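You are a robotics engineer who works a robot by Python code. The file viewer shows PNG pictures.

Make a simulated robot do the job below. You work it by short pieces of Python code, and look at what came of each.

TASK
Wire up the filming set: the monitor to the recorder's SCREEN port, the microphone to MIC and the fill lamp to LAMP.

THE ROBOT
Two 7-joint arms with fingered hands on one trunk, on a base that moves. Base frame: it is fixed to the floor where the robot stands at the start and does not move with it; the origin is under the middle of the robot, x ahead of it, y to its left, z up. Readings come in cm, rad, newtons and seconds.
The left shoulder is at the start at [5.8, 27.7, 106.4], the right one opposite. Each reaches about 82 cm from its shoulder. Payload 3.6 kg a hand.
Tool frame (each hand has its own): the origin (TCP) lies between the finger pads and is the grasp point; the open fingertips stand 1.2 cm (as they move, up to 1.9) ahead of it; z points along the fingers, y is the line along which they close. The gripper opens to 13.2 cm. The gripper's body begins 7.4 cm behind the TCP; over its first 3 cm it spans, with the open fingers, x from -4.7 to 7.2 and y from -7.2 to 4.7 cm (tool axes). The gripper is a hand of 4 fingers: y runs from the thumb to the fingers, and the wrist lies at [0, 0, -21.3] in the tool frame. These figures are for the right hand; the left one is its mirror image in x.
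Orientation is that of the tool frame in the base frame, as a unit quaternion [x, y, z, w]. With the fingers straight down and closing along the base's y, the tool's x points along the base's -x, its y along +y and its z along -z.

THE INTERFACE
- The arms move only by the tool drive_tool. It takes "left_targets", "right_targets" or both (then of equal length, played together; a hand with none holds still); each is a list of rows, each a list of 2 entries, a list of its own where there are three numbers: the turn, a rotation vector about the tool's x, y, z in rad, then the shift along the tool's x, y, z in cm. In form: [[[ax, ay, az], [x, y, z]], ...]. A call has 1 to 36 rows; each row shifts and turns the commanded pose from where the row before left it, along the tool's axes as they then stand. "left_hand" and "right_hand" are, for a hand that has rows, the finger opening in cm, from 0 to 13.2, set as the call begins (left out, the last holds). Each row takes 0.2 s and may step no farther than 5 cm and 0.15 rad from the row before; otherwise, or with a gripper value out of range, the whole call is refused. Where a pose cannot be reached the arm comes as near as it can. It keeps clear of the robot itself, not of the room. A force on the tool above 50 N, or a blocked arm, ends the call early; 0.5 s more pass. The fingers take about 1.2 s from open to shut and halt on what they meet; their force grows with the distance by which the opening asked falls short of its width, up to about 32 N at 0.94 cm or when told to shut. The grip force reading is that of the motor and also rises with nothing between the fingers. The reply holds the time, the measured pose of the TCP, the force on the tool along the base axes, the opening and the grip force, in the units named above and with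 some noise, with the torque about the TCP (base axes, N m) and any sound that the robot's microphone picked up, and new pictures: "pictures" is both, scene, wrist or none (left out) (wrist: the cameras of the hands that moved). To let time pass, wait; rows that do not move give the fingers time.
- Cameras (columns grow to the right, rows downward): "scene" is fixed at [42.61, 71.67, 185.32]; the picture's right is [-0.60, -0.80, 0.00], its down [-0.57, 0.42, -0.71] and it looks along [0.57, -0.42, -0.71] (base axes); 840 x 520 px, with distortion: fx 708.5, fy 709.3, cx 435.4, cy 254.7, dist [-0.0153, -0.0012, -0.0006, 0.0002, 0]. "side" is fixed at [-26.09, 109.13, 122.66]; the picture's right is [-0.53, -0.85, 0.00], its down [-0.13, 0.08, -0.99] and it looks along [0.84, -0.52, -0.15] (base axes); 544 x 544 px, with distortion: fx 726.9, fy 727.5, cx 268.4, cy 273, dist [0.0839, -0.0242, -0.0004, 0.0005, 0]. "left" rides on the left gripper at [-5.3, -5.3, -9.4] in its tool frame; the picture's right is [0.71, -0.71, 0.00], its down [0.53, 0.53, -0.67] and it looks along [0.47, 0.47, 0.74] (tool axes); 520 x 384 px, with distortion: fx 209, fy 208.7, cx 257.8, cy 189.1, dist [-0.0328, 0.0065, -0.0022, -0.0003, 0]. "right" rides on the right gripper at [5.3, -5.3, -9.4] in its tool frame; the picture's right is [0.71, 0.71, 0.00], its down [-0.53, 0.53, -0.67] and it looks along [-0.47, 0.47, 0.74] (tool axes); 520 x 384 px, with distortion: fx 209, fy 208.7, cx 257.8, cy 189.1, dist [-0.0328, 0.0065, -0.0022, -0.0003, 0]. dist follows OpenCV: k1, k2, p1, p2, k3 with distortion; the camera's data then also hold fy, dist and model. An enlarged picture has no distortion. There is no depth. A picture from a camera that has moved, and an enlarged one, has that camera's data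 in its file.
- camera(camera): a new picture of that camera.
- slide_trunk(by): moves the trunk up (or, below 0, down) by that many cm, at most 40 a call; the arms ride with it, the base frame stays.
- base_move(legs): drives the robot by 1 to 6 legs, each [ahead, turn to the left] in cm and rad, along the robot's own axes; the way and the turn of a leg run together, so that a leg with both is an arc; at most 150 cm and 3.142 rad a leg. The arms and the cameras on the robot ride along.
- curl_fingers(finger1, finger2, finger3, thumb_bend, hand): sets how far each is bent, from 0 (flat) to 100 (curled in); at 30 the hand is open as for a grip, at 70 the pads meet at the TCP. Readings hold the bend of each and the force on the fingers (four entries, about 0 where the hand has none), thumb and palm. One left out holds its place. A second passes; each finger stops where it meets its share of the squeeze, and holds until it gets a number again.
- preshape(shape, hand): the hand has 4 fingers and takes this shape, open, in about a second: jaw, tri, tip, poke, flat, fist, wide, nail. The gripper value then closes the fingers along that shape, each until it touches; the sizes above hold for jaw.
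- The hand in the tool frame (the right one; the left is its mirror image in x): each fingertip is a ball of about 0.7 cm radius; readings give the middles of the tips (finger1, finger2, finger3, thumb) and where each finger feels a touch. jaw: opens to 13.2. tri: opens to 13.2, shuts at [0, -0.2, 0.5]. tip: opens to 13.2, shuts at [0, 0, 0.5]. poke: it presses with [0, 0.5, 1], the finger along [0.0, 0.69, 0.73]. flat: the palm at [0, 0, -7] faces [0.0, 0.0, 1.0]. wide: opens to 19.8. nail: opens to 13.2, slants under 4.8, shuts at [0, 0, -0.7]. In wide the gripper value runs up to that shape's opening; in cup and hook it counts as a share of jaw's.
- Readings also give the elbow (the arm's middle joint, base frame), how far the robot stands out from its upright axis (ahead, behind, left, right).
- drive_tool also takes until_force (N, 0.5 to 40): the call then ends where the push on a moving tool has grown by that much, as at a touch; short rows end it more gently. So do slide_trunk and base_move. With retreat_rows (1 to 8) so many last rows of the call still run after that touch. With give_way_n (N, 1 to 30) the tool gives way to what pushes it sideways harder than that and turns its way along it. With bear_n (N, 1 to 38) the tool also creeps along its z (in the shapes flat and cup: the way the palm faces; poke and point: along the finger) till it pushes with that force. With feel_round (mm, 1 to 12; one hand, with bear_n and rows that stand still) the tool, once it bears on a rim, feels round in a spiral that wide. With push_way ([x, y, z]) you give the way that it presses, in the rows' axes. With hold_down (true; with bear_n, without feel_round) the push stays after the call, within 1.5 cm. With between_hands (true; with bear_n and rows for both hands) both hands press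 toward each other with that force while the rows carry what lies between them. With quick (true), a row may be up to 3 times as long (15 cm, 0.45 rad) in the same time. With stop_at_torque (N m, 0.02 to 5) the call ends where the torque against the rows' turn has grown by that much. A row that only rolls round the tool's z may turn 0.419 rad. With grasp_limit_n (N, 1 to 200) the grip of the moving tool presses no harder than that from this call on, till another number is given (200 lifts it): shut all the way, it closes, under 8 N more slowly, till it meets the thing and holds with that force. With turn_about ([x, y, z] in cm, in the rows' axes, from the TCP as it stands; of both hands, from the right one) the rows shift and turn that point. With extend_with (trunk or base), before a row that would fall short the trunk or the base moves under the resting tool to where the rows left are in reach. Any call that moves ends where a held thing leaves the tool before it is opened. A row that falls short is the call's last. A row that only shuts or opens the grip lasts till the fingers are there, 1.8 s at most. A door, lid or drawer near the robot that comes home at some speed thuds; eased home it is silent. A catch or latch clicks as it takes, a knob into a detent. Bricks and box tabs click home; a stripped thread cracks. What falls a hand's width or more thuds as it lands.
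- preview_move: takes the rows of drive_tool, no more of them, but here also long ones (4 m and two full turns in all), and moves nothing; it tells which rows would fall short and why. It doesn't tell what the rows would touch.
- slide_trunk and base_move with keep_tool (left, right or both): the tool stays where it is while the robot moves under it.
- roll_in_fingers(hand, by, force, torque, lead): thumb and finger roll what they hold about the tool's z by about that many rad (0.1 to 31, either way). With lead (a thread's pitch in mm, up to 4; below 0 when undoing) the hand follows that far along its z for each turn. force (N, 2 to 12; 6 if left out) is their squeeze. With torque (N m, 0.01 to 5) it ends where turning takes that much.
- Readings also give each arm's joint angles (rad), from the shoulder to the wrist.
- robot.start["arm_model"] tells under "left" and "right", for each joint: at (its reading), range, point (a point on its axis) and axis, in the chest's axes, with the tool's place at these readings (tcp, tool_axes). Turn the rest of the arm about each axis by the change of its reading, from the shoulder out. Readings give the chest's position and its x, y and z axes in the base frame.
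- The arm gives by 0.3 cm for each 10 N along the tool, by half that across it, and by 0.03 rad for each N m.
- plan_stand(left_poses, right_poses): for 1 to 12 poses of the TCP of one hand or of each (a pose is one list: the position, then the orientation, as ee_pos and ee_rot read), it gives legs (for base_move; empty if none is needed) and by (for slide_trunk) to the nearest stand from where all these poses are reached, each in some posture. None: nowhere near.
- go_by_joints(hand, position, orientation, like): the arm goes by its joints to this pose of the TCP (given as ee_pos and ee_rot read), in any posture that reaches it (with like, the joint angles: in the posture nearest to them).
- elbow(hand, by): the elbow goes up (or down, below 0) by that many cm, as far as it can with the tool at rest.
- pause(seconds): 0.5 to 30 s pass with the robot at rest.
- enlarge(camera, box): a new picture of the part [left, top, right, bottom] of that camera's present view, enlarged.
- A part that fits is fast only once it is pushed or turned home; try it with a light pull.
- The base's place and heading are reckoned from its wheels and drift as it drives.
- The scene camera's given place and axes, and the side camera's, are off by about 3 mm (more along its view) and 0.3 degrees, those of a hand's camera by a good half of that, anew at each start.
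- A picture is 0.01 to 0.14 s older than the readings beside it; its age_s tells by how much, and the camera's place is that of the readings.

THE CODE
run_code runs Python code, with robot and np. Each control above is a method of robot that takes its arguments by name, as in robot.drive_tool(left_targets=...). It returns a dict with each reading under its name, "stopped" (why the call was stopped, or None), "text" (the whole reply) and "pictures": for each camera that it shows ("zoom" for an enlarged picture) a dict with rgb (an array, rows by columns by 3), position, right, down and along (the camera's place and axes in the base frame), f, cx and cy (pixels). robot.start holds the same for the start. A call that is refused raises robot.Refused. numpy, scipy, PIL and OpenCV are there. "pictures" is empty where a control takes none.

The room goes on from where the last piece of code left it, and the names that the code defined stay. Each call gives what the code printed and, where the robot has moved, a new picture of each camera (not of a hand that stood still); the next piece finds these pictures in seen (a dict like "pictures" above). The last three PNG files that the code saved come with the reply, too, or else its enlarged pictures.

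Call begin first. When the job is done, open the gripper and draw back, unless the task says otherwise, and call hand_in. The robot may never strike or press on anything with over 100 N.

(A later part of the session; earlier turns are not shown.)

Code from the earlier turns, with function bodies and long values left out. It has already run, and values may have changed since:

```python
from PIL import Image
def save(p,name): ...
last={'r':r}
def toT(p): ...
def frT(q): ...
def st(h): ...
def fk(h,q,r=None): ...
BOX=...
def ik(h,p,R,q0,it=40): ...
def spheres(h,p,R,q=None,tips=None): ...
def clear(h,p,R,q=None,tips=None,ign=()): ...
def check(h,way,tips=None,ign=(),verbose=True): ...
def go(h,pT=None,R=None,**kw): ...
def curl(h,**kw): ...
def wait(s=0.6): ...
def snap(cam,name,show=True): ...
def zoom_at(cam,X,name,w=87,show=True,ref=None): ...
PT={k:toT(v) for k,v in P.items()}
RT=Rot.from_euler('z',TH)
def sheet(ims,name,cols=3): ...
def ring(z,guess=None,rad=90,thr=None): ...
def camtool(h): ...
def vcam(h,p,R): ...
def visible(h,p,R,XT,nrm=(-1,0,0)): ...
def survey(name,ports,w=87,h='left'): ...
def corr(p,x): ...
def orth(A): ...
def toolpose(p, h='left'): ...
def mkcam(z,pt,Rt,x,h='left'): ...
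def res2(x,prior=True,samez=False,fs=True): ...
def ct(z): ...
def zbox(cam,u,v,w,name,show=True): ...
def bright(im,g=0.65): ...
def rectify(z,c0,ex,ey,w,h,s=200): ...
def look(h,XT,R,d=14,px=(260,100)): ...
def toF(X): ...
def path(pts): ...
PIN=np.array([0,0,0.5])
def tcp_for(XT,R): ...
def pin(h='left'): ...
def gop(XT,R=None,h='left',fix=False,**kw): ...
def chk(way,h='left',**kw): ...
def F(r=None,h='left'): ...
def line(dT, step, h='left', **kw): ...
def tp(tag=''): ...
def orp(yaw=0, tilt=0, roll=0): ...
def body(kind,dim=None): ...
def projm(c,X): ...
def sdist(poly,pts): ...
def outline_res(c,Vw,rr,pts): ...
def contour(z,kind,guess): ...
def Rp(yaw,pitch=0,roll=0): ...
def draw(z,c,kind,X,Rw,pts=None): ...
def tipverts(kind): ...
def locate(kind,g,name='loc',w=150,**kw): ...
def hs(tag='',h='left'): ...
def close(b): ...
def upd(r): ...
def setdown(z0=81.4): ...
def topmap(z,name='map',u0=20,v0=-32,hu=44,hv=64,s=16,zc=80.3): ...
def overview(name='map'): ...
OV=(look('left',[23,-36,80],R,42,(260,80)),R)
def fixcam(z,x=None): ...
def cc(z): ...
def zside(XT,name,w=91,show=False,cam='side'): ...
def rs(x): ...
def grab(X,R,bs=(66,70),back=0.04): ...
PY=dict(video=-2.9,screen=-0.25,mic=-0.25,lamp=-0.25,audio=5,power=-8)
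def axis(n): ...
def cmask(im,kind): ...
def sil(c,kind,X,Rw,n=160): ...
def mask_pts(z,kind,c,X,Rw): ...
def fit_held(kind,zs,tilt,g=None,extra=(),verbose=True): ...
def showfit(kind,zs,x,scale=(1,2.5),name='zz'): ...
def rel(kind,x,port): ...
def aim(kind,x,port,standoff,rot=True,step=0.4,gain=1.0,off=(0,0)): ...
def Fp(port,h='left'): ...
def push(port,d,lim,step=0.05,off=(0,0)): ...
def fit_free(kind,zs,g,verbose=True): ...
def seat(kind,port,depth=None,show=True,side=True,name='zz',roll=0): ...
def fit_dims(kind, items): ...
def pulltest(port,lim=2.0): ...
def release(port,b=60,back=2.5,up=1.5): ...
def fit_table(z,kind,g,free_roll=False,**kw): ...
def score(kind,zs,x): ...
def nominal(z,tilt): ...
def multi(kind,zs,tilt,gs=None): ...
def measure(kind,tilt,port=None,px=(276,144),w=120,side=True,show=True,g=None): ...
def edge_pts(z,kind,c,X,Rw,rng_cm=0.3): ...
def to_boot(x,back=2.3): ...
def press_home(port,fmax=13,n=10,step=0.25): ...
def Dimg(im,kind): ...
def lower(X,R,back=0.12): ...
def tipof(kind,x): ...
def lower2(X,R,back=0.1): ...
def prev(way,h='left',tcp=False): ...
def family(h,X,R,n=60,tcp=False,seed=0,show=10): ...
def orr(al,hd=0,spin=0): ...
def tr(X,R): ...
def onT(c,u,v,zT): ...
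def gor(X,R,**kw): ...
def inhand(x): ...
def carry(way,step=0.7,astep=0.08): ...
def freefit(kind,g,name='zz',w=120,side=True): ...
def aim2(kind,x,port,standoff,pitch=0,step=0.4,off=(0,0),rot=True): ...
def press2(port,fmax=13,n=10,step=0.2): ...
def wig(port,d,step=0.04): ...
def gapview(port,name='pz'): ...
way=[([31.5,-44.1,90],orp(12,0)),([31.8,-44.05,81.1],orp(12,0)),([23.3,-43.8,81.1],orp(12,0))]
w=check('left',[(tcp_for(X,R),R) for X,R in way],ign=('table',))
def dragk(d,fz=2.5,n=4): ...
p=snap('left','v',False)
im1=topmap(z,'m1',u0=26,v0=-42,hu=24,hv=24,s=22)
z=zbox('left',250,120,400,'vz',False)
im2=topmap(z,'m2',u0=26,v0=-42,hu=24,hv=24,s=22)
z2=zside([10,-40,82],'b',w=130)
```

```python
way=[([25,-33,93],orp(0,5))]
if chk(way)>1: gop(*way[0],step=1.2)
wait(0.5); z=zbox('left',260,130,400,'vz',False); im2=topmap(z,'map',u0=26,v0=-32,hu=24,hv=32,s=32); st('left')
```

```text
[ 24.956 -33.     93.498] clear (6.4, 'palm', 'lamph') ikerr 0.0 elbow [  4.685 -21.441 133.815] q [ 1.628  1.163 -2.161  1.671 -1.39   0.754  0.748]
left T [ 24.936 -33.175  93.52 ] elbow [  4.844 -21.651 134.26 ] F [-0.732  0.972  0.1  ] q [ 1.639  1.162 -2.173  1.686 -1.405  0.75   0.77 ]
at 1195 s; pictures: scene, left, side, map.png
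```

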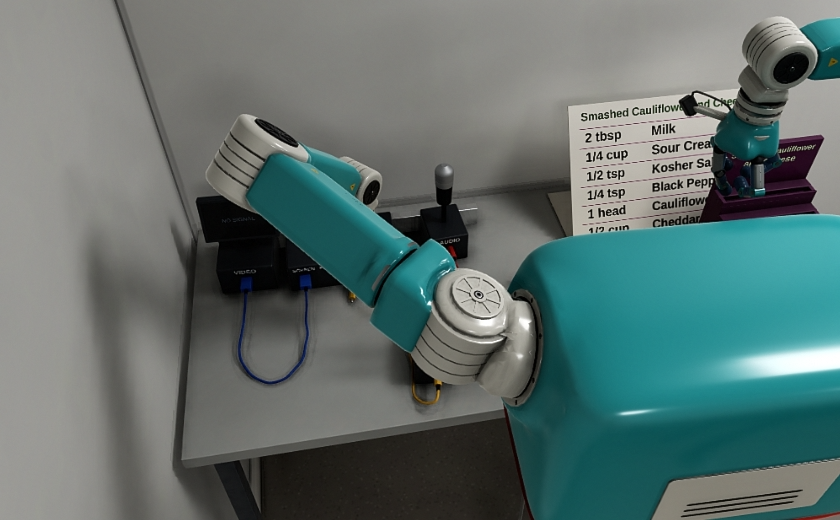

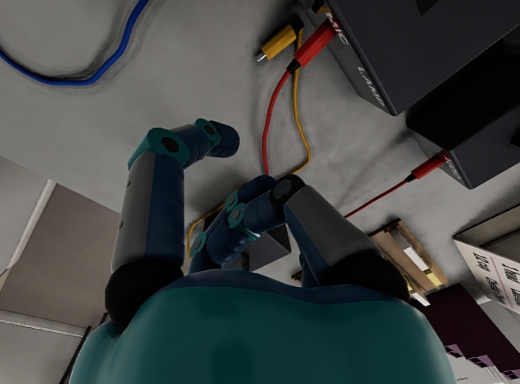

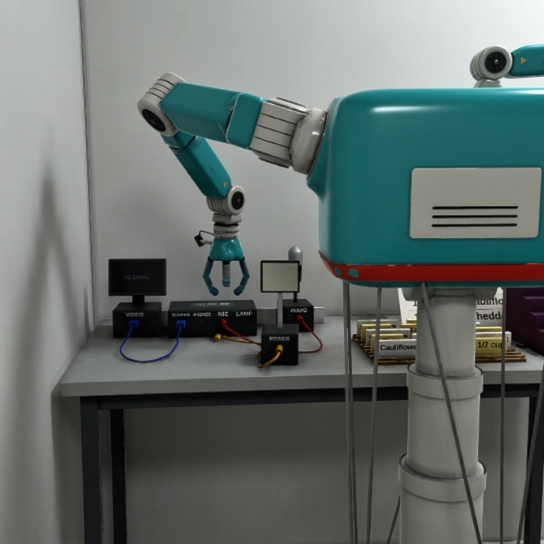

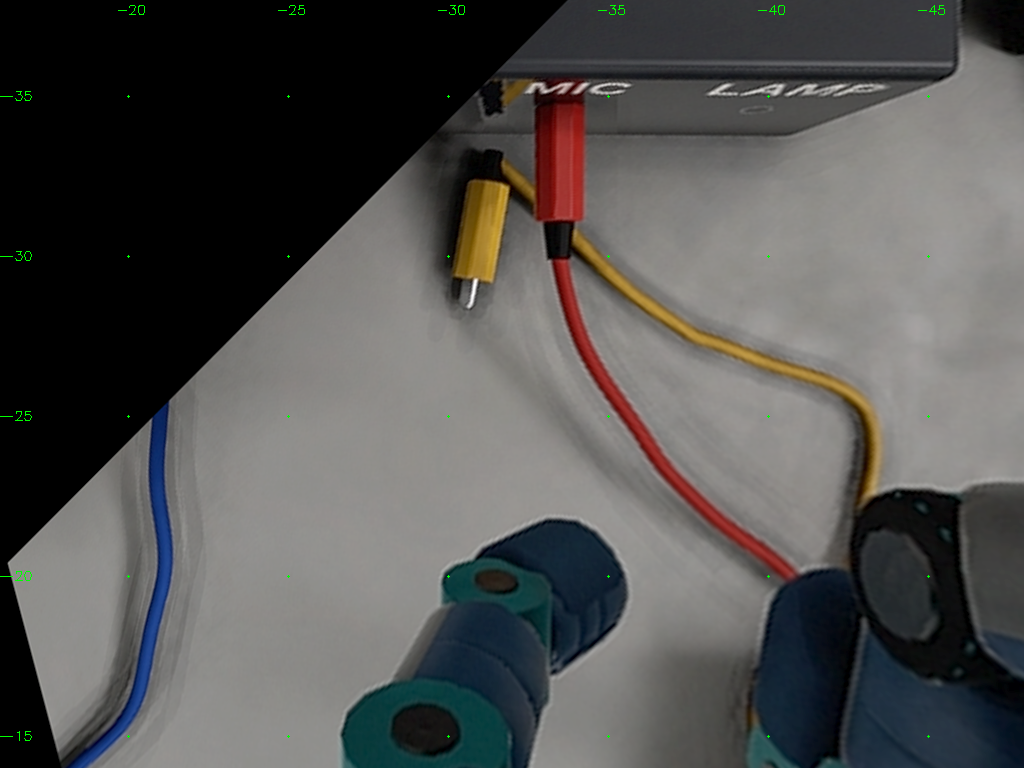

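```python
g,im=locate('y',(30.7,-30.9,170),free_roll=True,w=100); Image.fromarray(im).save('zz.png'); Y1=g.copy()
BOX['rcord']=([26.5,-33.6,83.0],[29.5,-32.4,84.2]); BOX['bcord']=([24,-22.6,82],[29.5,-21.7,84.2])
ax=np.array([np.cos(np.radians(g[2])),np.sin(np.radians(g[2])),0])
R=orp(-3,20,-25); up=-RT.inv().apply(R.apply([0,0,1])); upn=up-ax*(up@ax); upn/=np.linalg.norm(upn)
C=np.r_[g[:2],80.6]+ax*0.6; X=C+upn*1.25; print(X)
tips=[[-0.55,0,0.38],last['r']['left_fingertips'][1],[0.55,0,0.38],last['r']['left_fingertips'][3]]
way=[(X+[-2,1,7],R),(X+[0,0.5,1.5],R),(X,R),(X+ax*8,R)]
chk(way,tips=tips,ign=('table',))
print(clear('left',frT(tcp_for(X,R)),R,None,tips,('table',))[:6])
```

```text
plug [ 30.776 -31.011 170.087 -10.209] res 0.1
[ 30.267 -30.437  81.755]
[ 28.107 -29.229  89.181] clear (4.3, 'tip2', 'rplug2') ikerr 0.01 elbow [ -0.964 -15.451 125.167] q [ 1.074  1.316 -1.684  1.426 -0.808  0.495 -0.131]
[ 30.107 -29.729  83.681] clear (0.6, 'mid2', 'rplug2') ikerr 0.0 elbow [  1.069 -17.866 120.135] q [ 0.962  1.141 -1.61   1.188 -0.743  0.517 -0.26 ]
[ 30.107 -30.229  82.181] clear (-0.4, 'mid2', 'rplug2') ikerr 0.0 elbow [  1.333 -18.46  118.963] q [ 0.938  1.103 -1.6    1.15  -0.737  0.506 -0.279]
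[ 22.226 -28.852  82.181] clear (0.6, 'mid2', 'rcord') ikerr 0.0 elbow [ -3.174 -14.408 121.798] q [ 0.871  1.309 -1.655  1.488 -0.78   0.33  -0.259]
[(-0.4, 'mid2', 'rplug2'), (0.1, 'mid2', 'rcord'), (0.8, 'px0', 'bplug2'), (0.9, 'kn2', 'rplug2'), (0.9, 'tip2', 'rplug2'), (1.1, 'cam', 'rec')]
at 1195 s; pictures: zz.png
```

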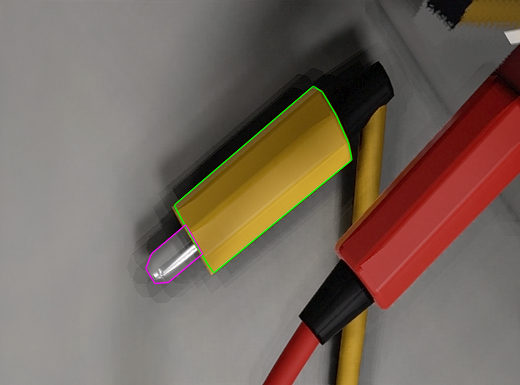

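```python
close(72)
R=orp(-3,20,-28); up=-RT.inv().apply(R.apply([0,0,1])); upn=up-ax*(up@ax); upn/=np.linalg.norm(upn)
C=np.r_[Y1[:2],80.6]+ax*0.9; X=C+upn*1.25; print(X)
way=[(X+[-2,1,7],R),(X+[0,0.4,1.2],R)]
if chk(way+[(X,R)],ign=('table','rplug2'))>-0.1:
    gop(*way[0],step=1.0,astep=0.06); gop(*way[1],step=0.5,until_force=3.5); wait(0.6); hs('above'); st('left')
    p=snap('left','tmp',False); pt,Rt=toolpose(p)[:2]; now=toT(pt+Rt.apply(PIN))
    line([X[0]-now[0],X[1]-now[1],X[2]+0.4-now[2]],0.1,until_force=3.0); wait(0.5); hs('near')
    line([0,0,-0.8],0.04,until_force=2.0); wait(0.5); hs('press')
    z2=zside(pin(),'b',w=70); z1=zbox('left',265,150,160,'a',False); sheet([z1['rgb'],z2['rgb']],'zz')
```

```text
72 pin [ 24.976 -33.185  93.022] F [-0.  -0.3 -0.1] bend [71.0, 86.0, 71.0, 100.0] tips [-0.61, 0.0, 0.39] [0.46, 0.06, 0.38] ff [0.1, 0.0, 0.0, 0.1, 0.0, 0.0] touch None
[ 29.982 -30.325  81.728]
[ 27.823 -29.096  89.143] clear (4.8, 'tip2', 'rcord') ikerr 0.02 elbow [ -1.56  -15.098 124.393] q [ 1.016  1.32  -1.62   1.399 -0.719  0.531 -0.226]
[ 29.823 -29.696  83.343] clear (0.8, 'kn0', 'bplug2') ikerr 0.0 elbow [  0.589 -17.746 119.15 ] q [ 0.913  1.132 -1.553  1.148 -0.662  0.559 -0.352]
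[ 29.823 -30.096  82.143] clear (0.4, 'mid2', 'rcord') ikerr 0.0 elbow [  0.793 -18.241 118.209] q [ 0.895  1.101 -1.546  1.116 -0.657  0.552 -0.369]
above pin [ 29.938 -29.846  82.895] F [-0.  -0.3 -0. ] bend [71.0, 86.0, 71.0, 100.0] tips [-0.61, 0.0, 0.39] [0.46, 0.06, 0.38] ff [0.1, 0.0, 0.0, 0.1, 0.0, 0.0] touch None
left T [ 29.78  -29.616  83.31 ] elbow [  0.314 -17.628 119.18 ] F [ 0.259  0.586 -0.2  ] q [ 0.902  1.138 -1.534  1.159 -0.686  0.559 -0.333]
near pin [ 29.932 -30.289  82.155] F [-0.2 -0.  -0. ] bend [71.0, 86.0, 71.0, 100.0] tips [-0.61, 0.0, 0.39] [0.46, 0.06, 0.38] ff [0.0, 0.0, 0.1, 0.1, 0.0, 0.0] touch None
STOPPED: stopped in row 18 (left hand): the force on the tool changed by as much as was asked; the comma
press pin [ 29.986 -30.306  81.765] F [-0.8  0.7  1.9] bend [70.0, 86.0, 72.0, 100.0] tips [-0.66, -0.01, 0.44] [0.39, 0.01, 0.32] ff [0.0, 0.0, 2.9, 0.1, 0.0, 0.0] touch [None, None, [0.14, 0.21, 0.76], None]
at 1210 s; pictures: scene, left, side, zz.png
```

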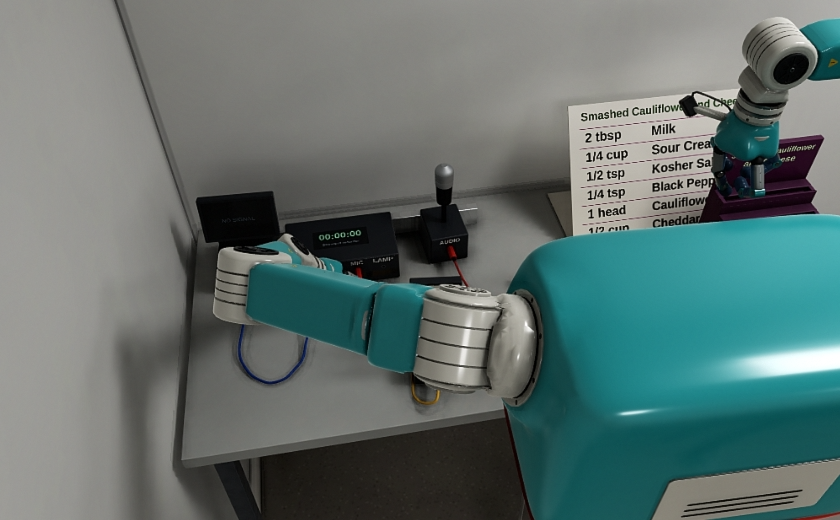

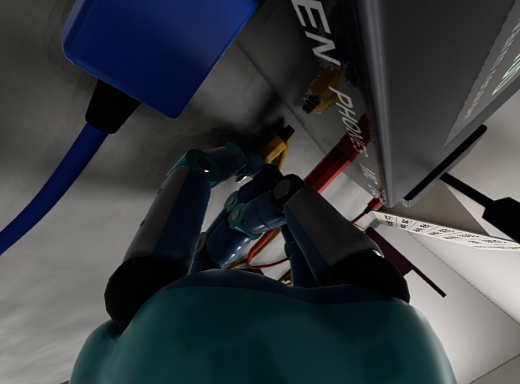

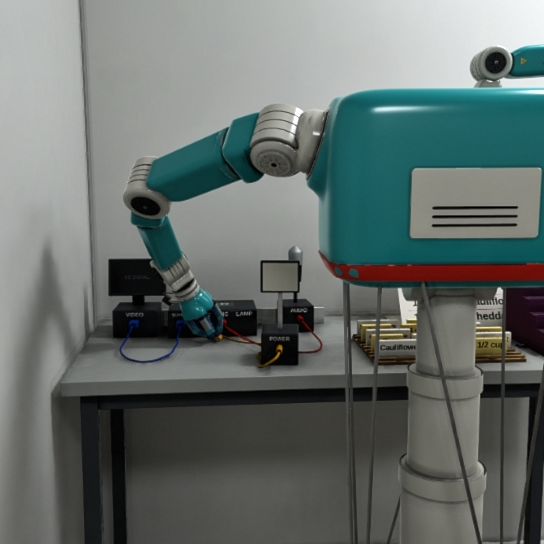

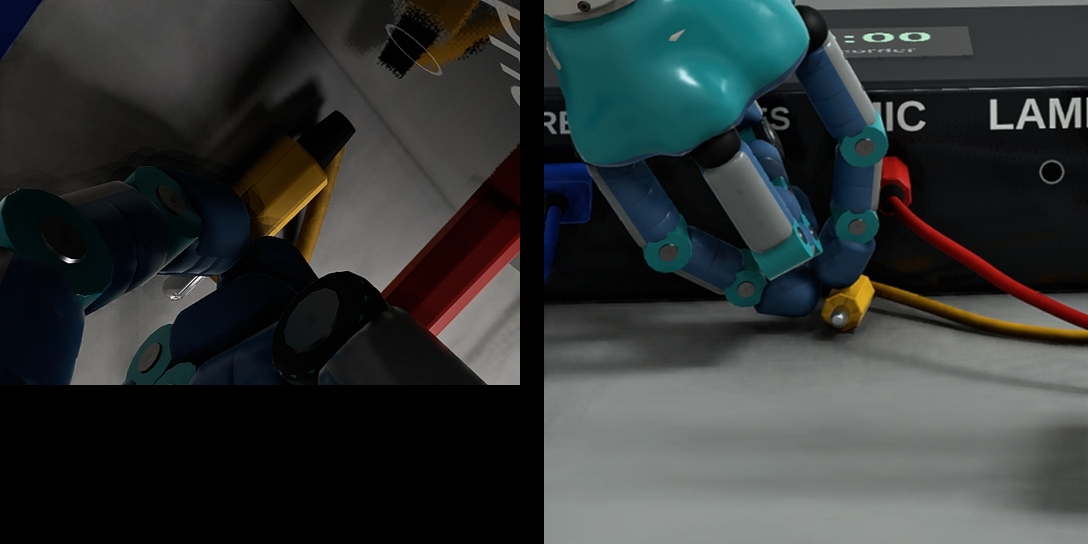

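```python
dragk(ax*4.0,fz=2.2,n=4)
z2=zside(pin(),'b',w=70); z1=zbox('left',265,150,160,'a',False); sheet([z1['rgb'],z2['rgb']],'zz')
```

```text
0 pin [ 28.931 -30.121  81.565] F [-0.   0.  -0.3] bend [71.0, 86.0, 71.0, 100.0] tips [-0.59, 0.02, 0.38] [0.49, -0.04, 0.41] ff [0.0, 0.0, 0.1, 0.0, 0.0, 0.0] touch None
1 pin [ 28.055 -29.89   81.535] F [ 0.1 -0.  -0.3] bend [71.0, 86.0, 71.0, 100.0] tips [-0.59, 0.02, 0.38] [0.49, -0.04, 0.41] ff [0.1, 0.1, 0.1, 0.1, 0.0, 0.0] touch None
2 pin [ 27.004 -29.796  81.586] F [0.2 0.5 0.2] bend [71.0, 86.0, 71.0, 100.0] tips [-0.59, 0.02, 0.38] [0.49, -0.04, 0.41] ff [0.0, 0.0, 0.0, 0.0, 0.0, 0.0] touch None
3 pin [ 26.071 -29.628  81.486] F [ 0.1 -0.1  0.3] bend [71.0, 86.0, 71.0, 100.0] tips [-0.59, 0.02, 0.38] [0.49, -0.04, 0.41] ff [0.0, 0.0, 0.0, 0.1, 0.0, 0.0] touch None
at 1219 s; pictures: scene, left, side, zz.png
```

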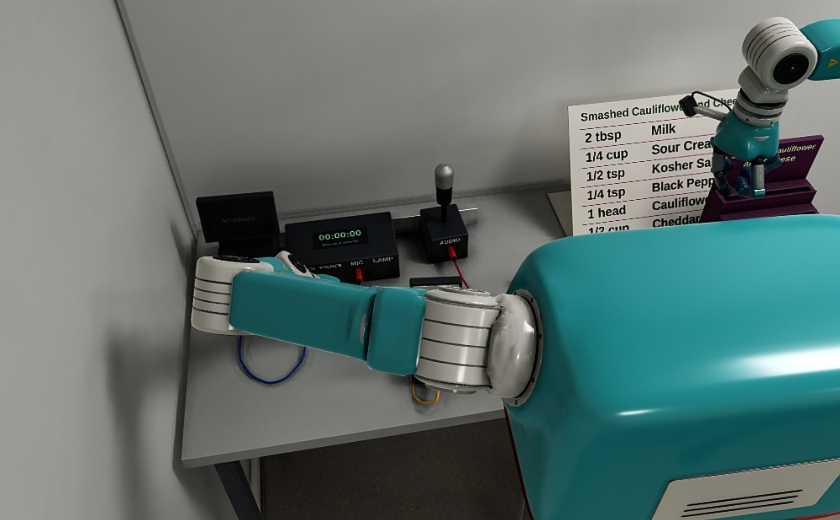

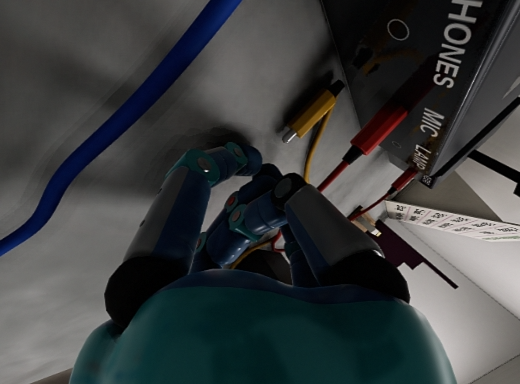

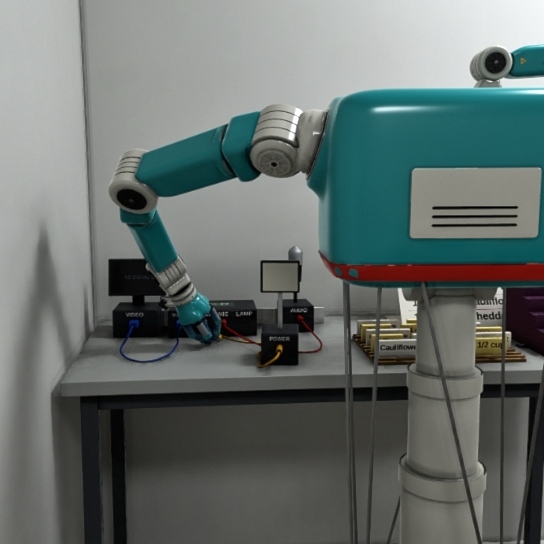

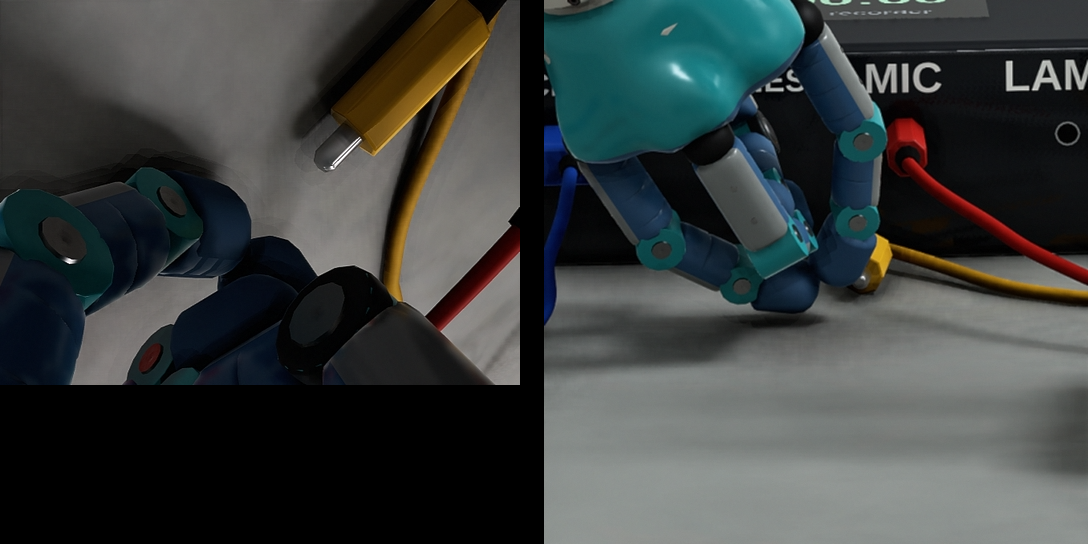

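```python
line([-1,0.5,5],0.6)
way=[([18,-29,95],orp(-3,10,-10)),([8,-32,93],orp(-20,8,-5)),([4,-35,90],orp(-35,12,-5))]
w=chk(way); r=prev(way)
if w>1 and 'every row' in r['text']:
    for X,R in way:
        r=gop(X,R,step=1.2,astep=0.06); st('left')
        if r['stopped']: break
    wait(0.6); z=zbox('left',260,150,400,'vz',False); im2=topmap(z,'map',u0=6,v0=-39,hu=18,hv=24,s=40)
    z2=zside([4,-41,82],'b',w=70); save(z2,'zz.png')
```

```text
[ 17.918 -28.91   95.485] clear (5.2, 'kn0', 'bcord') ikerr 0.01 elbow [ -5.179 -13.887 134.265] q [ 1.529  1.56  -2.072  1.945 -1.447  0.644  0.558]
[  7.949 -31.936  93.493] clear (5.2, 'kn2', 'lamph') ikerr 0.0 elbow [ -7.629 -12.792 134.212] q [ 1.51   1.639 -2.164  2.284 -1.887  0.683  0.696]
[  3.939 -34.905  90.487] clear (5.1, 'palm', 'lamph') ikerr 0.0 elbow [ -6.744 -12.743 132.294] q [ 1.374  1.592 -2.191  2.382 -2.253  0.592  0.757]
3 rows: every row is in reach
left fingertips at the last pose, as now bent (base frame): [[101.8, 35.8, 90.1], [101.5, 35.6, 92.7], [100.9, 35.3, 90.2], [100.1, 38.5, 93.7]]
left T [ 17.906 -28.898  95.46 ] elbow [ -5.217 -13.371 134.13 ] F [-0.213 -0.674 -0.3  ] q [ 1.468  1.567 -2.009  1.944 -1.457  0.651  0.552]
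left T [  7.959 -31.878  93.52 ] elbow [ -8.258 -12.553 133.78 ] F [ 0.004 -0.224 -0.2  ] q [ 1.405  1.649 -2.056  2.285 -1.902  0.703  0.7  ]
left T [  3.963 -35.097  90.27 ] elbow [ -6.623 -12.445 131.92 ] F [-0.447 -0.007 -0.7  ] q [ 1.307  1.588 -2.122  2.379 -2.253  0.611  0.749]
at 1228 s; pictures: scene, left, side, map.png, zz.png
```

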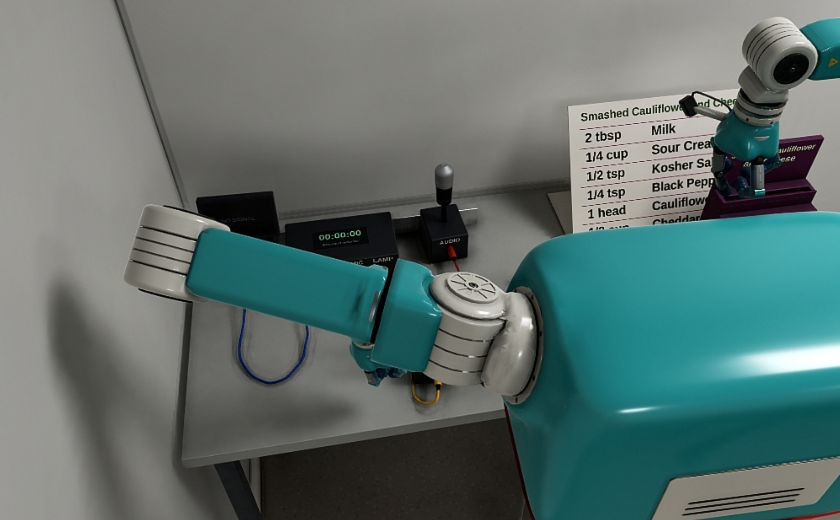

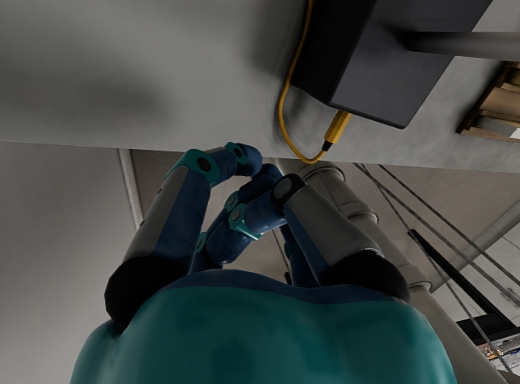

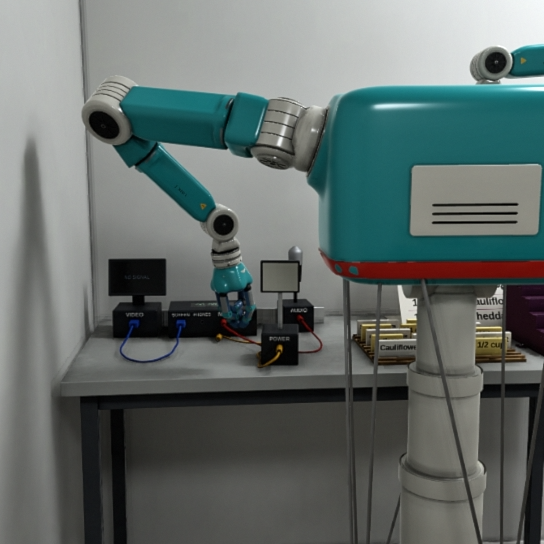

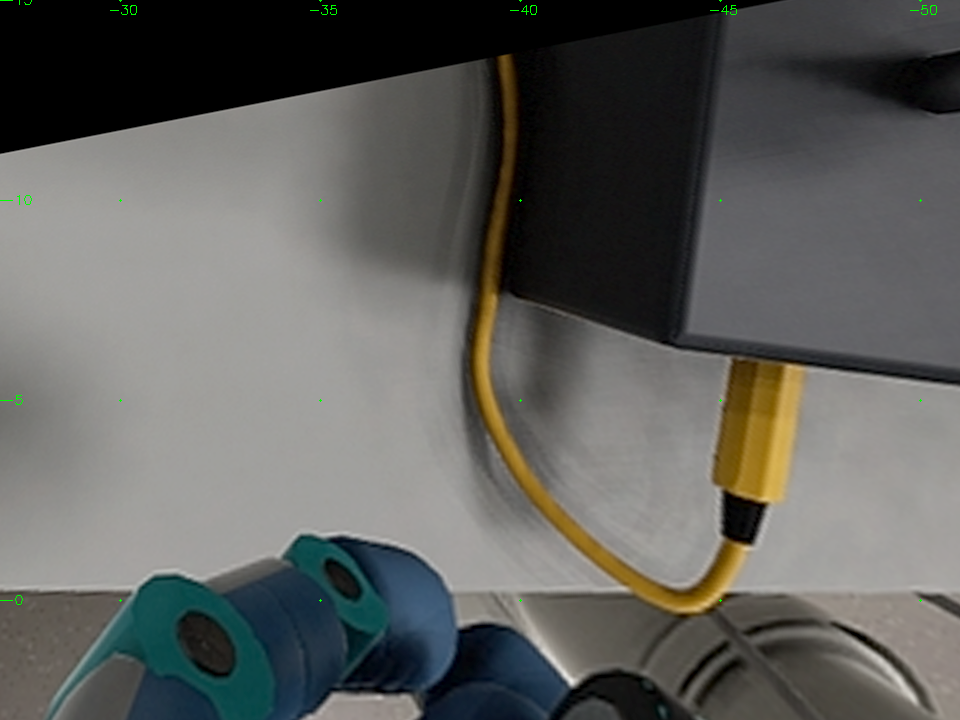

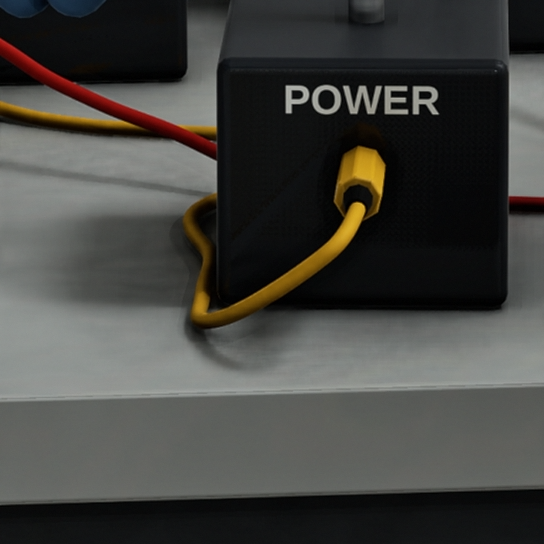

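```python
def near_lamp(X,R,tips=None):
    out=[]; Rl=Rp(PY['power']).inv()
    for n,c,r_ in spheres('left',frT(tcp_for(X,R)),R,None,tips):
        q=Rl.apply(c-PT['power'])
        for b,lo,hi in [('base',(0,-4.1,-4),(10.1,4.1,2.8)),('plug',(-2.95,-0.62,-0.62),(0,0.62,0.62)),('boot',(-4.0,-0.37,-0.37),(-2.95,0.37,0.37)),('cord',(-5.6,-0.3,-1.2),(-4.0,1.0,0.25)),('head',(4.0,-4.3,10.9),(5.8,4.3,18.2))]:
            out.append((round(float(np.linalg.norm(np.maximum(0,np.maximum(np.array(lo)-q,q-np.array(hi))))-r_),2),n,b))
    return sorted(out)
for u in (4.8,5.4,6.0):
    best=[]
    for ya in (-40,-25,-10,5):
        for t in (10,16,22):
            for ro in (0,-6,-12):
                c=near_lamp([u,-39.05,80.85],orp(ya,t,ro)); best.append((c[0][0],ya,t,ro,c[0][1:],c[1]))
    best.sort(reverse=True); print(u)
    for ro in (0,-6,-12): print('  ',[b for b in best if b[3]==ro][:2])
```

```text
4.8
   [(0.2, -40, 22, 0, ('kn2', 'cord'), (0.7, 'kn3', 'base')), (0.02, -40, 16, 0, ('kn2', 'cord'), (0.31, 'kn3', 'base'))]
   [(0.44, -40, 22, -6, ('kn3', 'base'), (0.59, 'kn2', 'cord')), (0.05, -40, 16, -6, ('kn3', 'base'), (0.23, 'px3', 'base'))]
   [(0.47, -25, 22, -12, ('kn2', 'cord'), (0.48, 'kn3', 'base')), (0.24, -40, 22, -12, ('kn3', 'base'), (0.72, 'px3', 'base'))]
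5.4
   [(0.1, -40, 22, 0, ('kn3', 'base'), (0.26, 'kn2', 'cord')), (-0.29, -40, 16, 0, ('kn3', 'base'), (0.05, 'px3', 'base'))]
   [(-0.1, -25, 22, -6, ('kn3', 'base'), (0.03, 'kn2', 'cord')), (-0.16, -40, 22, -6, ('kn3', 'base'), (0.34, 'px3', 'base'))]
   [(0.25, 5, 10, -12, ('kn2', 'plug'), (0.63, 'kn3', 'base')), (0.21, -10, 22, -12, ('kn2', 'cord'), (0.42, 'kn2', 'plug'))]
6.0
   [(-0.49, -40, 22, 0, ('kn3', 'base'), (0.09, 'px3', 'base')), (-0.56, -10, 22, 0, ('kn3', 'base'), (-0.55, 'kn2', 'plug'))]
   [(-0.16, -10, 22, -6, ('kn2', 'plug'), (-0.15, 'kn3', 'base')), (-0.22, 5, 10, -6, ('kn2', 'plug'), (0.26, 'kn3', 'base'))]
   [(0.31, 5, 10, -12, ('kn2', 'plug'), (0.59, 'kn2', 'base')), (0.3, -10, 22, -12, ('kn3', 'base'), (0.32, 'kn2', 'plug'))]
at 1228 s; pictures: none, as the robot has not moved
```

```python
R=orp(-36,22,-6); X=np.array([4.7,-39.1,80.85])
way=[(X+[-0.7,1.5,6],R),(X+[-0.2,0.3,1.2],R),(X,R),(np.array([0.8,-37.3,80.85]),R)]
chk(way,ign=('table','lampb','yplug2')); r=prev(way)
if 'every row' in r['text']:
    gop(*way[0],step=1.0,astep=0.05); gop(*way[1],step=0.4,until_force=3.5); wait(0.6); hs('above'); st('left')
    p=snap('left','tmp',False); pt,Rt=toolpose(p)[:2]; now=toT(pt+Rt.apply(PIN))
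    line([X[0]-now[0],X[1]-now[1],X[2]+0.55-now[2]],0.1,until_force=3.0); wait(0.5); hs('near')
    line([0,0,-1.0],0.05,until_force=2.0); wait(0.5); hs('press')
    z2=zside(pin()+[0,-1,1],'b',w=70); z1=zbox('left',265,150,160,'a',False); sheet([z1['rgb'],z2['rgb']],'zz')
```

```text
[  3.877 -37.451  87.311] clear (4.9, 'elbow', 'wall') ikerr 0.0 elbow [ -6.941 -12.09  128.056] q [ 1.008  1.531 -1.969  2.35  -2.759  0.505  1.101]
[  4.377 -38.651  82.511] clear (3.8, 'cam', 'lamph') ikerr 0.02 elbow [ -5.16  -13.116 123.398] q [ 0.862  1.384 -1.881  2.219 -2.862  0.521  1.182]
[  4.577 -38.951  81.311] clear (3.8, 'cam', 'lamph') ikerr 0.02 elbow [ -5.069 -13.352 122.117] q [ 0.816  1.35  -1.842  2.181 -2.862  0.523  1.17 ]
[  0.677 -37.151  81.311] clear (4.0, 'elbow', 'wall') ikerr 0.02 elbow [-10.766 -11.181 121.311] q [ 0.482  1.443 -1.562  2.245 -2.862  0.539  1.007]
4 rows: every row is in reach
left fingertips at the last pose, as now bent (base frame): [[97.9, 35.4, 81.0], [97.4, 35.6, 83.6], [96.9, 34.9, 81.1], [95.9, 38.7, 84.0]]
above pin [  4.518 -38.933  82.049] F [-0.  -0.1 -0.2] bend [71.0, 86.0, 71.0, 100.0] tips [-0.59, 0.02, 0.38] [0.49, -0.04, 0.41] ff [0.1, 0.0, 0.1, 0.0, 0.1, 0.1] touch None
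left T [  4.395 -38.784  82.51 ] elbow [ -8.203 -12.118 121.67 ] F [ 0.007 -0.447 -0.4  ] q [ 0.621  1.41  -1.581  2.236 -2.702  0.578  0.944]
near pin [  4.631 -38.998  81.539] F [ 0.  -0.3 -0.2] bend [71.0, 86.0, 71.0, 100.0] tips [-0.59, 0.02, 0.38] [0.49, -0.04, 0.41] ff [0.0, 0.0, 0.0, 0.0, 0.0, 0.0] touch None
STOPPED: stopped in row 13 (left hand): the force on the tool changed by as much as was asked; the comma
press pin [  4.797 -38.969  80.879] F [ 0.2 -0.5  2.3] bend [71.0, 86.0, 71.0, 100.0] tips [-0.51, -0.07, 0.41] [0.5, 0.04, 0.41] ff [0.0, 0.0, 0.1, 0.0, 0.0, 0.0] touch None
at 1239 s; pictures: scene, left, side, zz.png
```

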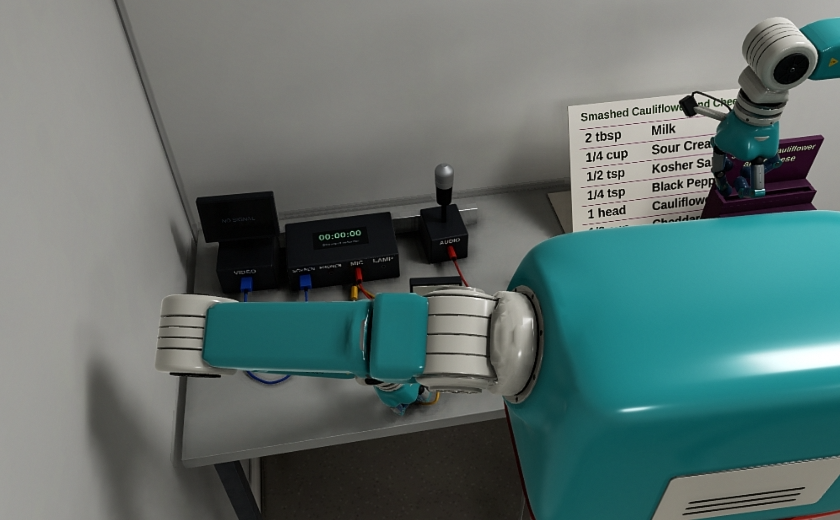

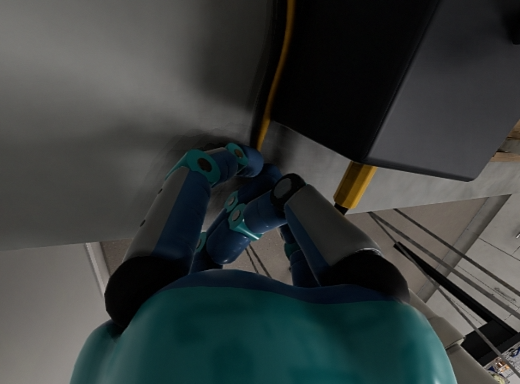

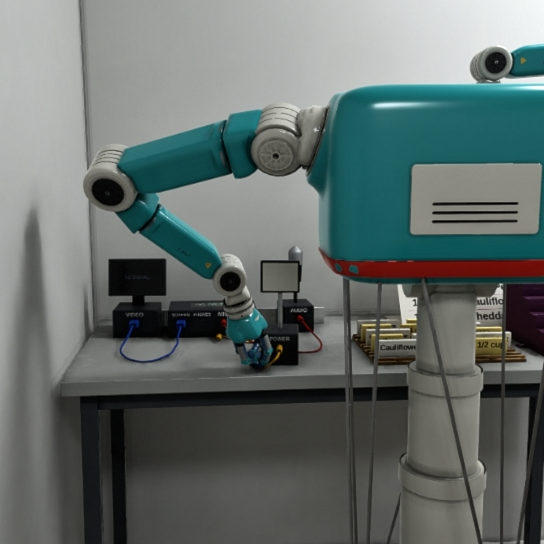

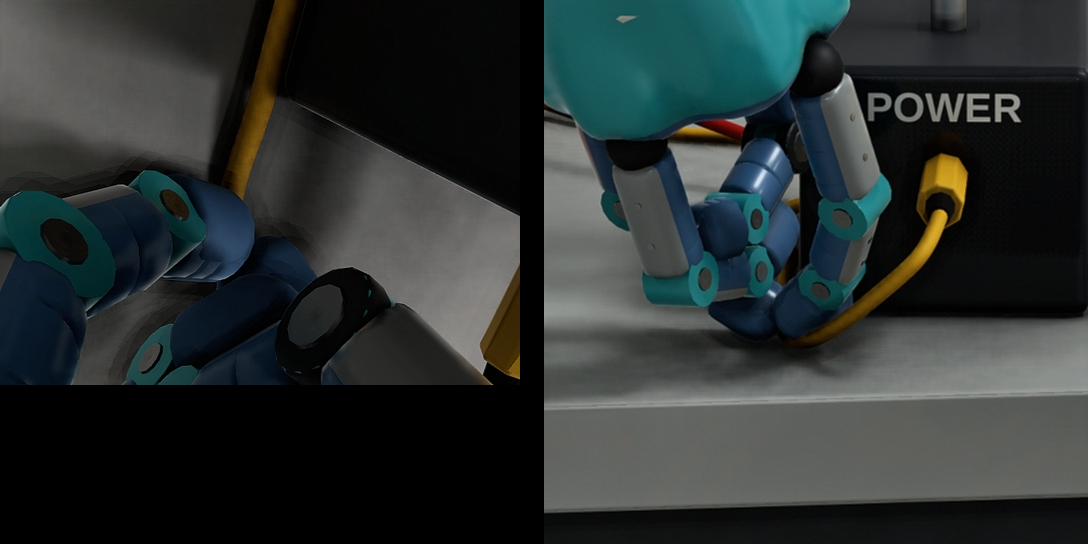

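```python
dragk([-3.9,0.8,0],fz=2.2,n=5)
z2=zside([3,-39,82],'b',w=110); z1=snap('left','a',False)
line([0,0,0.5],0.08); line([0.3,0.5,2],0.3); wait(0.5)
gop([3.5,-35,88],orp(-35,14,-6),step=0.8); wait(0.6)
z=zbox('left',260,130,400,'vz',False); im2=topmap(z,'map',u0=5,v0=-39,hu=18,hv=24,s=32)
z3=zside([12,-38,82],'b',w=130)
sheet([z1['rgb'],z2['rgb'],z3['rgb']],'zz')
```

```text
0 pin [  3.949 -38.902  81.029] F [ 0.4 -0.2  0.9] bend [71.0, 86.0, 72.0, 100.0] tips [-0.51, -0.07, 0.41] [0.41, 0.0, 0.23] ff [0.0, 0.0, 0.0, 0.0, 0.0, 0.0] touch None
1 pin [  3.134 -38.719  80.889] F [ 1.1 -0.6  2. ] bend [71.0, 86.0, 72.0, 100.0] tips [-0.51, -0.07, 0.41] [0.41, 0.0, 0.23] ff [0.1, 0.0, 0.0, 0.0, 0.0, 0.0] touch None
2 pin [  2.423 -38.502  80.869] F [ 1.1 -0.1  2.8] bend [71.0, 86.0, 72.0, 100.0] tips [-0.51, -0.07, 0.41] [0.41, 0.0, 0.23] ff [0.1, 0.0, 0.0, 0.0, 0.0, 0.0] touch None
3 pin [  1.706 -38.402  81.019] F [ 1.8 -0.1  2.2] bend [71.0, 86.0, 72.0, 100.0] tips [-0.51, -0.07, 0.41] [0.41, 0.0, 0.23] ff [0.1, 0.0, 0.1, 0.0, 0.0, 0.2] touch None
4 pin [  0.958 -38.07   80.919] F [ 1.  -1.5  2.4] bend [71.0, 86.0, 72.0, 100.0] tips [-0.51, -0.07, 0.41] [0.56, 0.09, 0.29] ff [0.0, 0.0, 0.0, 0.0, 0.0, 0.1] touch None
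at 1254 s; pictures: scene, left, side, map.png, zz.png
```

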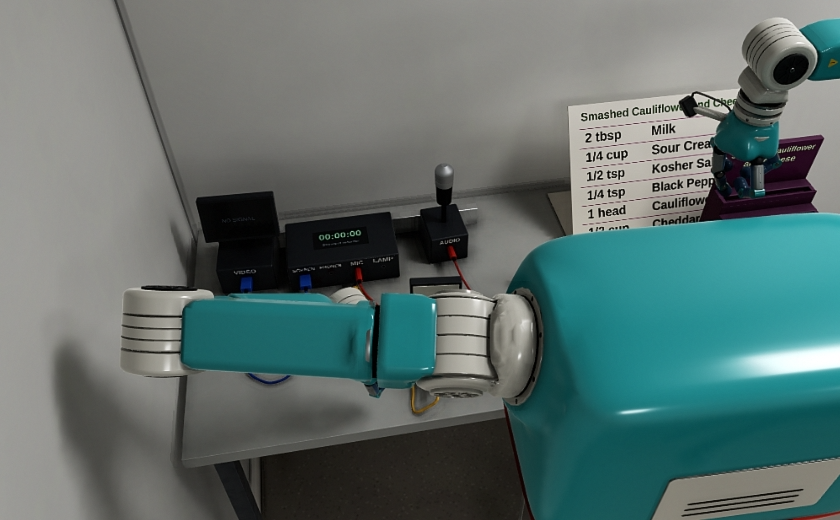

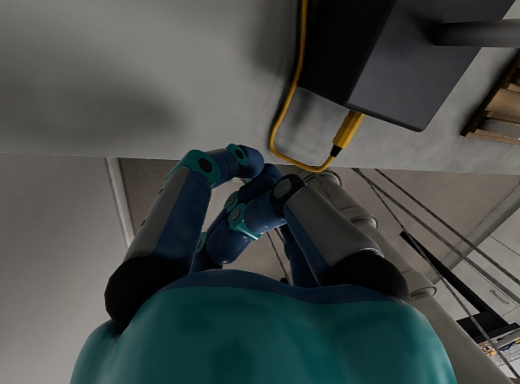

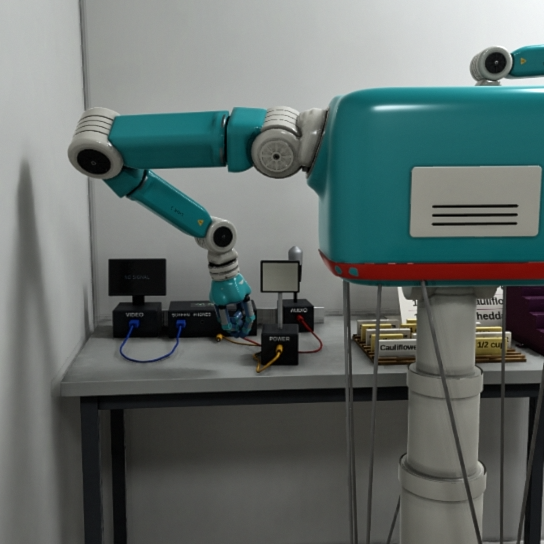

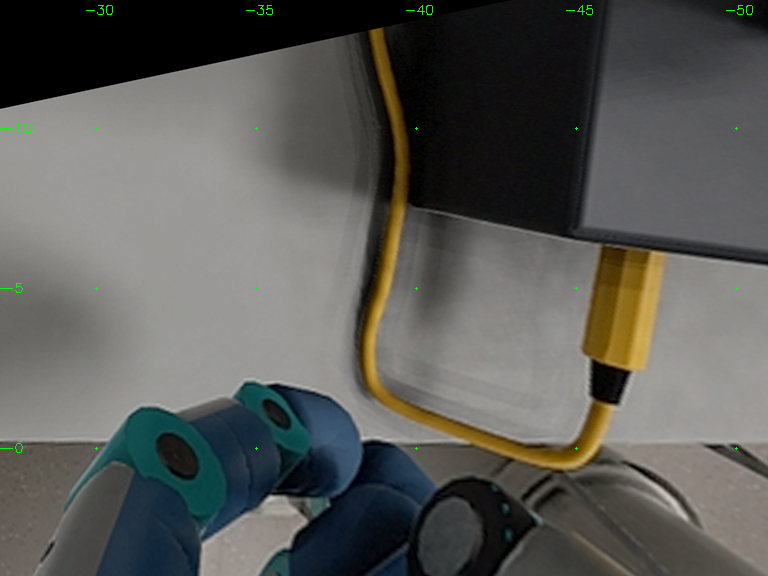

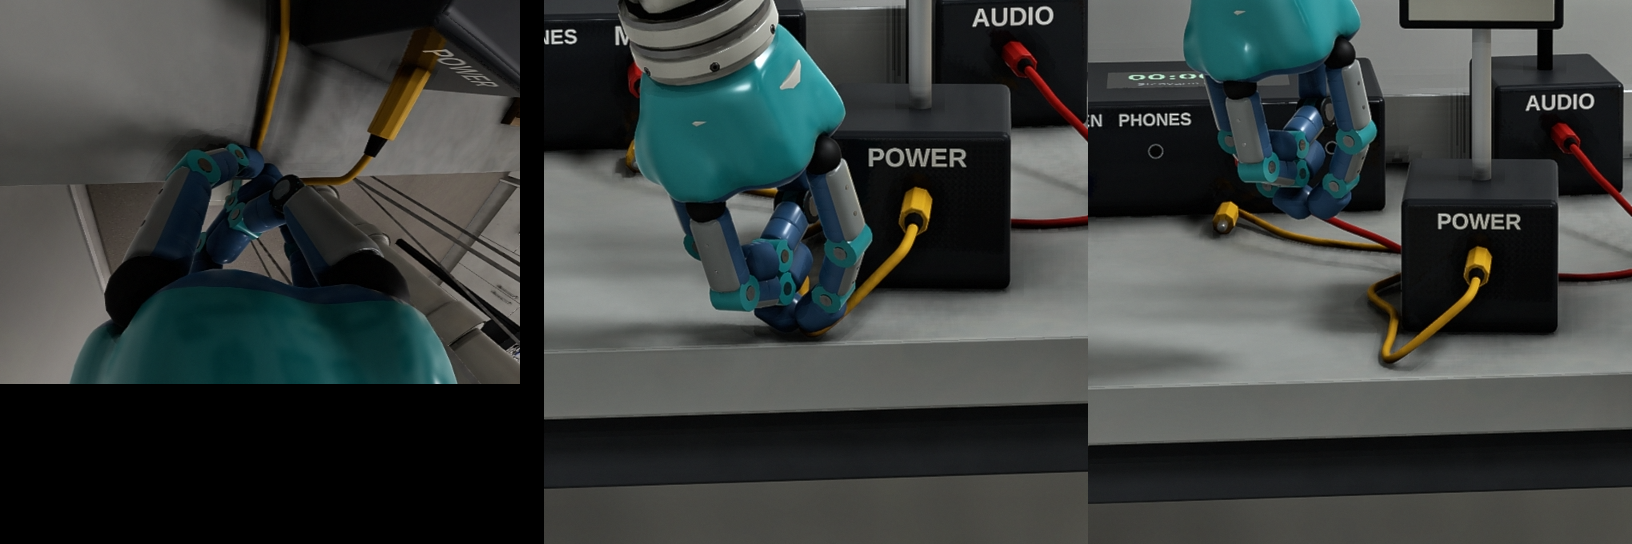

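```python
gop([8,-32,100],orp(-10,5,0),step=1.5); close(60)
if check('left',[(OV[0],OV[1])])>1: im=overview()
st('left')
```

```text
60 pin [  7.888 -32.08  100.042] F [ 0.1 -0.  -0.1] bend [60.0, 86.0, 60.0, 100.0] tips [-2.29, 0.01, 0.57] [2.21, 0.01, 0.51] ff [0.0, 0.0, 0.0, 0.1, 0.0, 0.1] touch None
[ 13.851 -35.558 110.215] clear (3.9, 'elbow', 'wall') ikerr 0.0 elbow [-10.086 -11.656 133.374] q [ 0.984  1.707 -0.905  2.461 -1.764  1.267  0.375]
left T [ 13.808 -35.642 110.11 ] elbow [-10.252 -11.776 133.57 ] F [-0.181  0.131  0.4  ] q [ 1.016  1.712 -0.935  2.463 -1.763  1.262  0.382]
at 1260 s; pictures: scene, left, side, map.png
```

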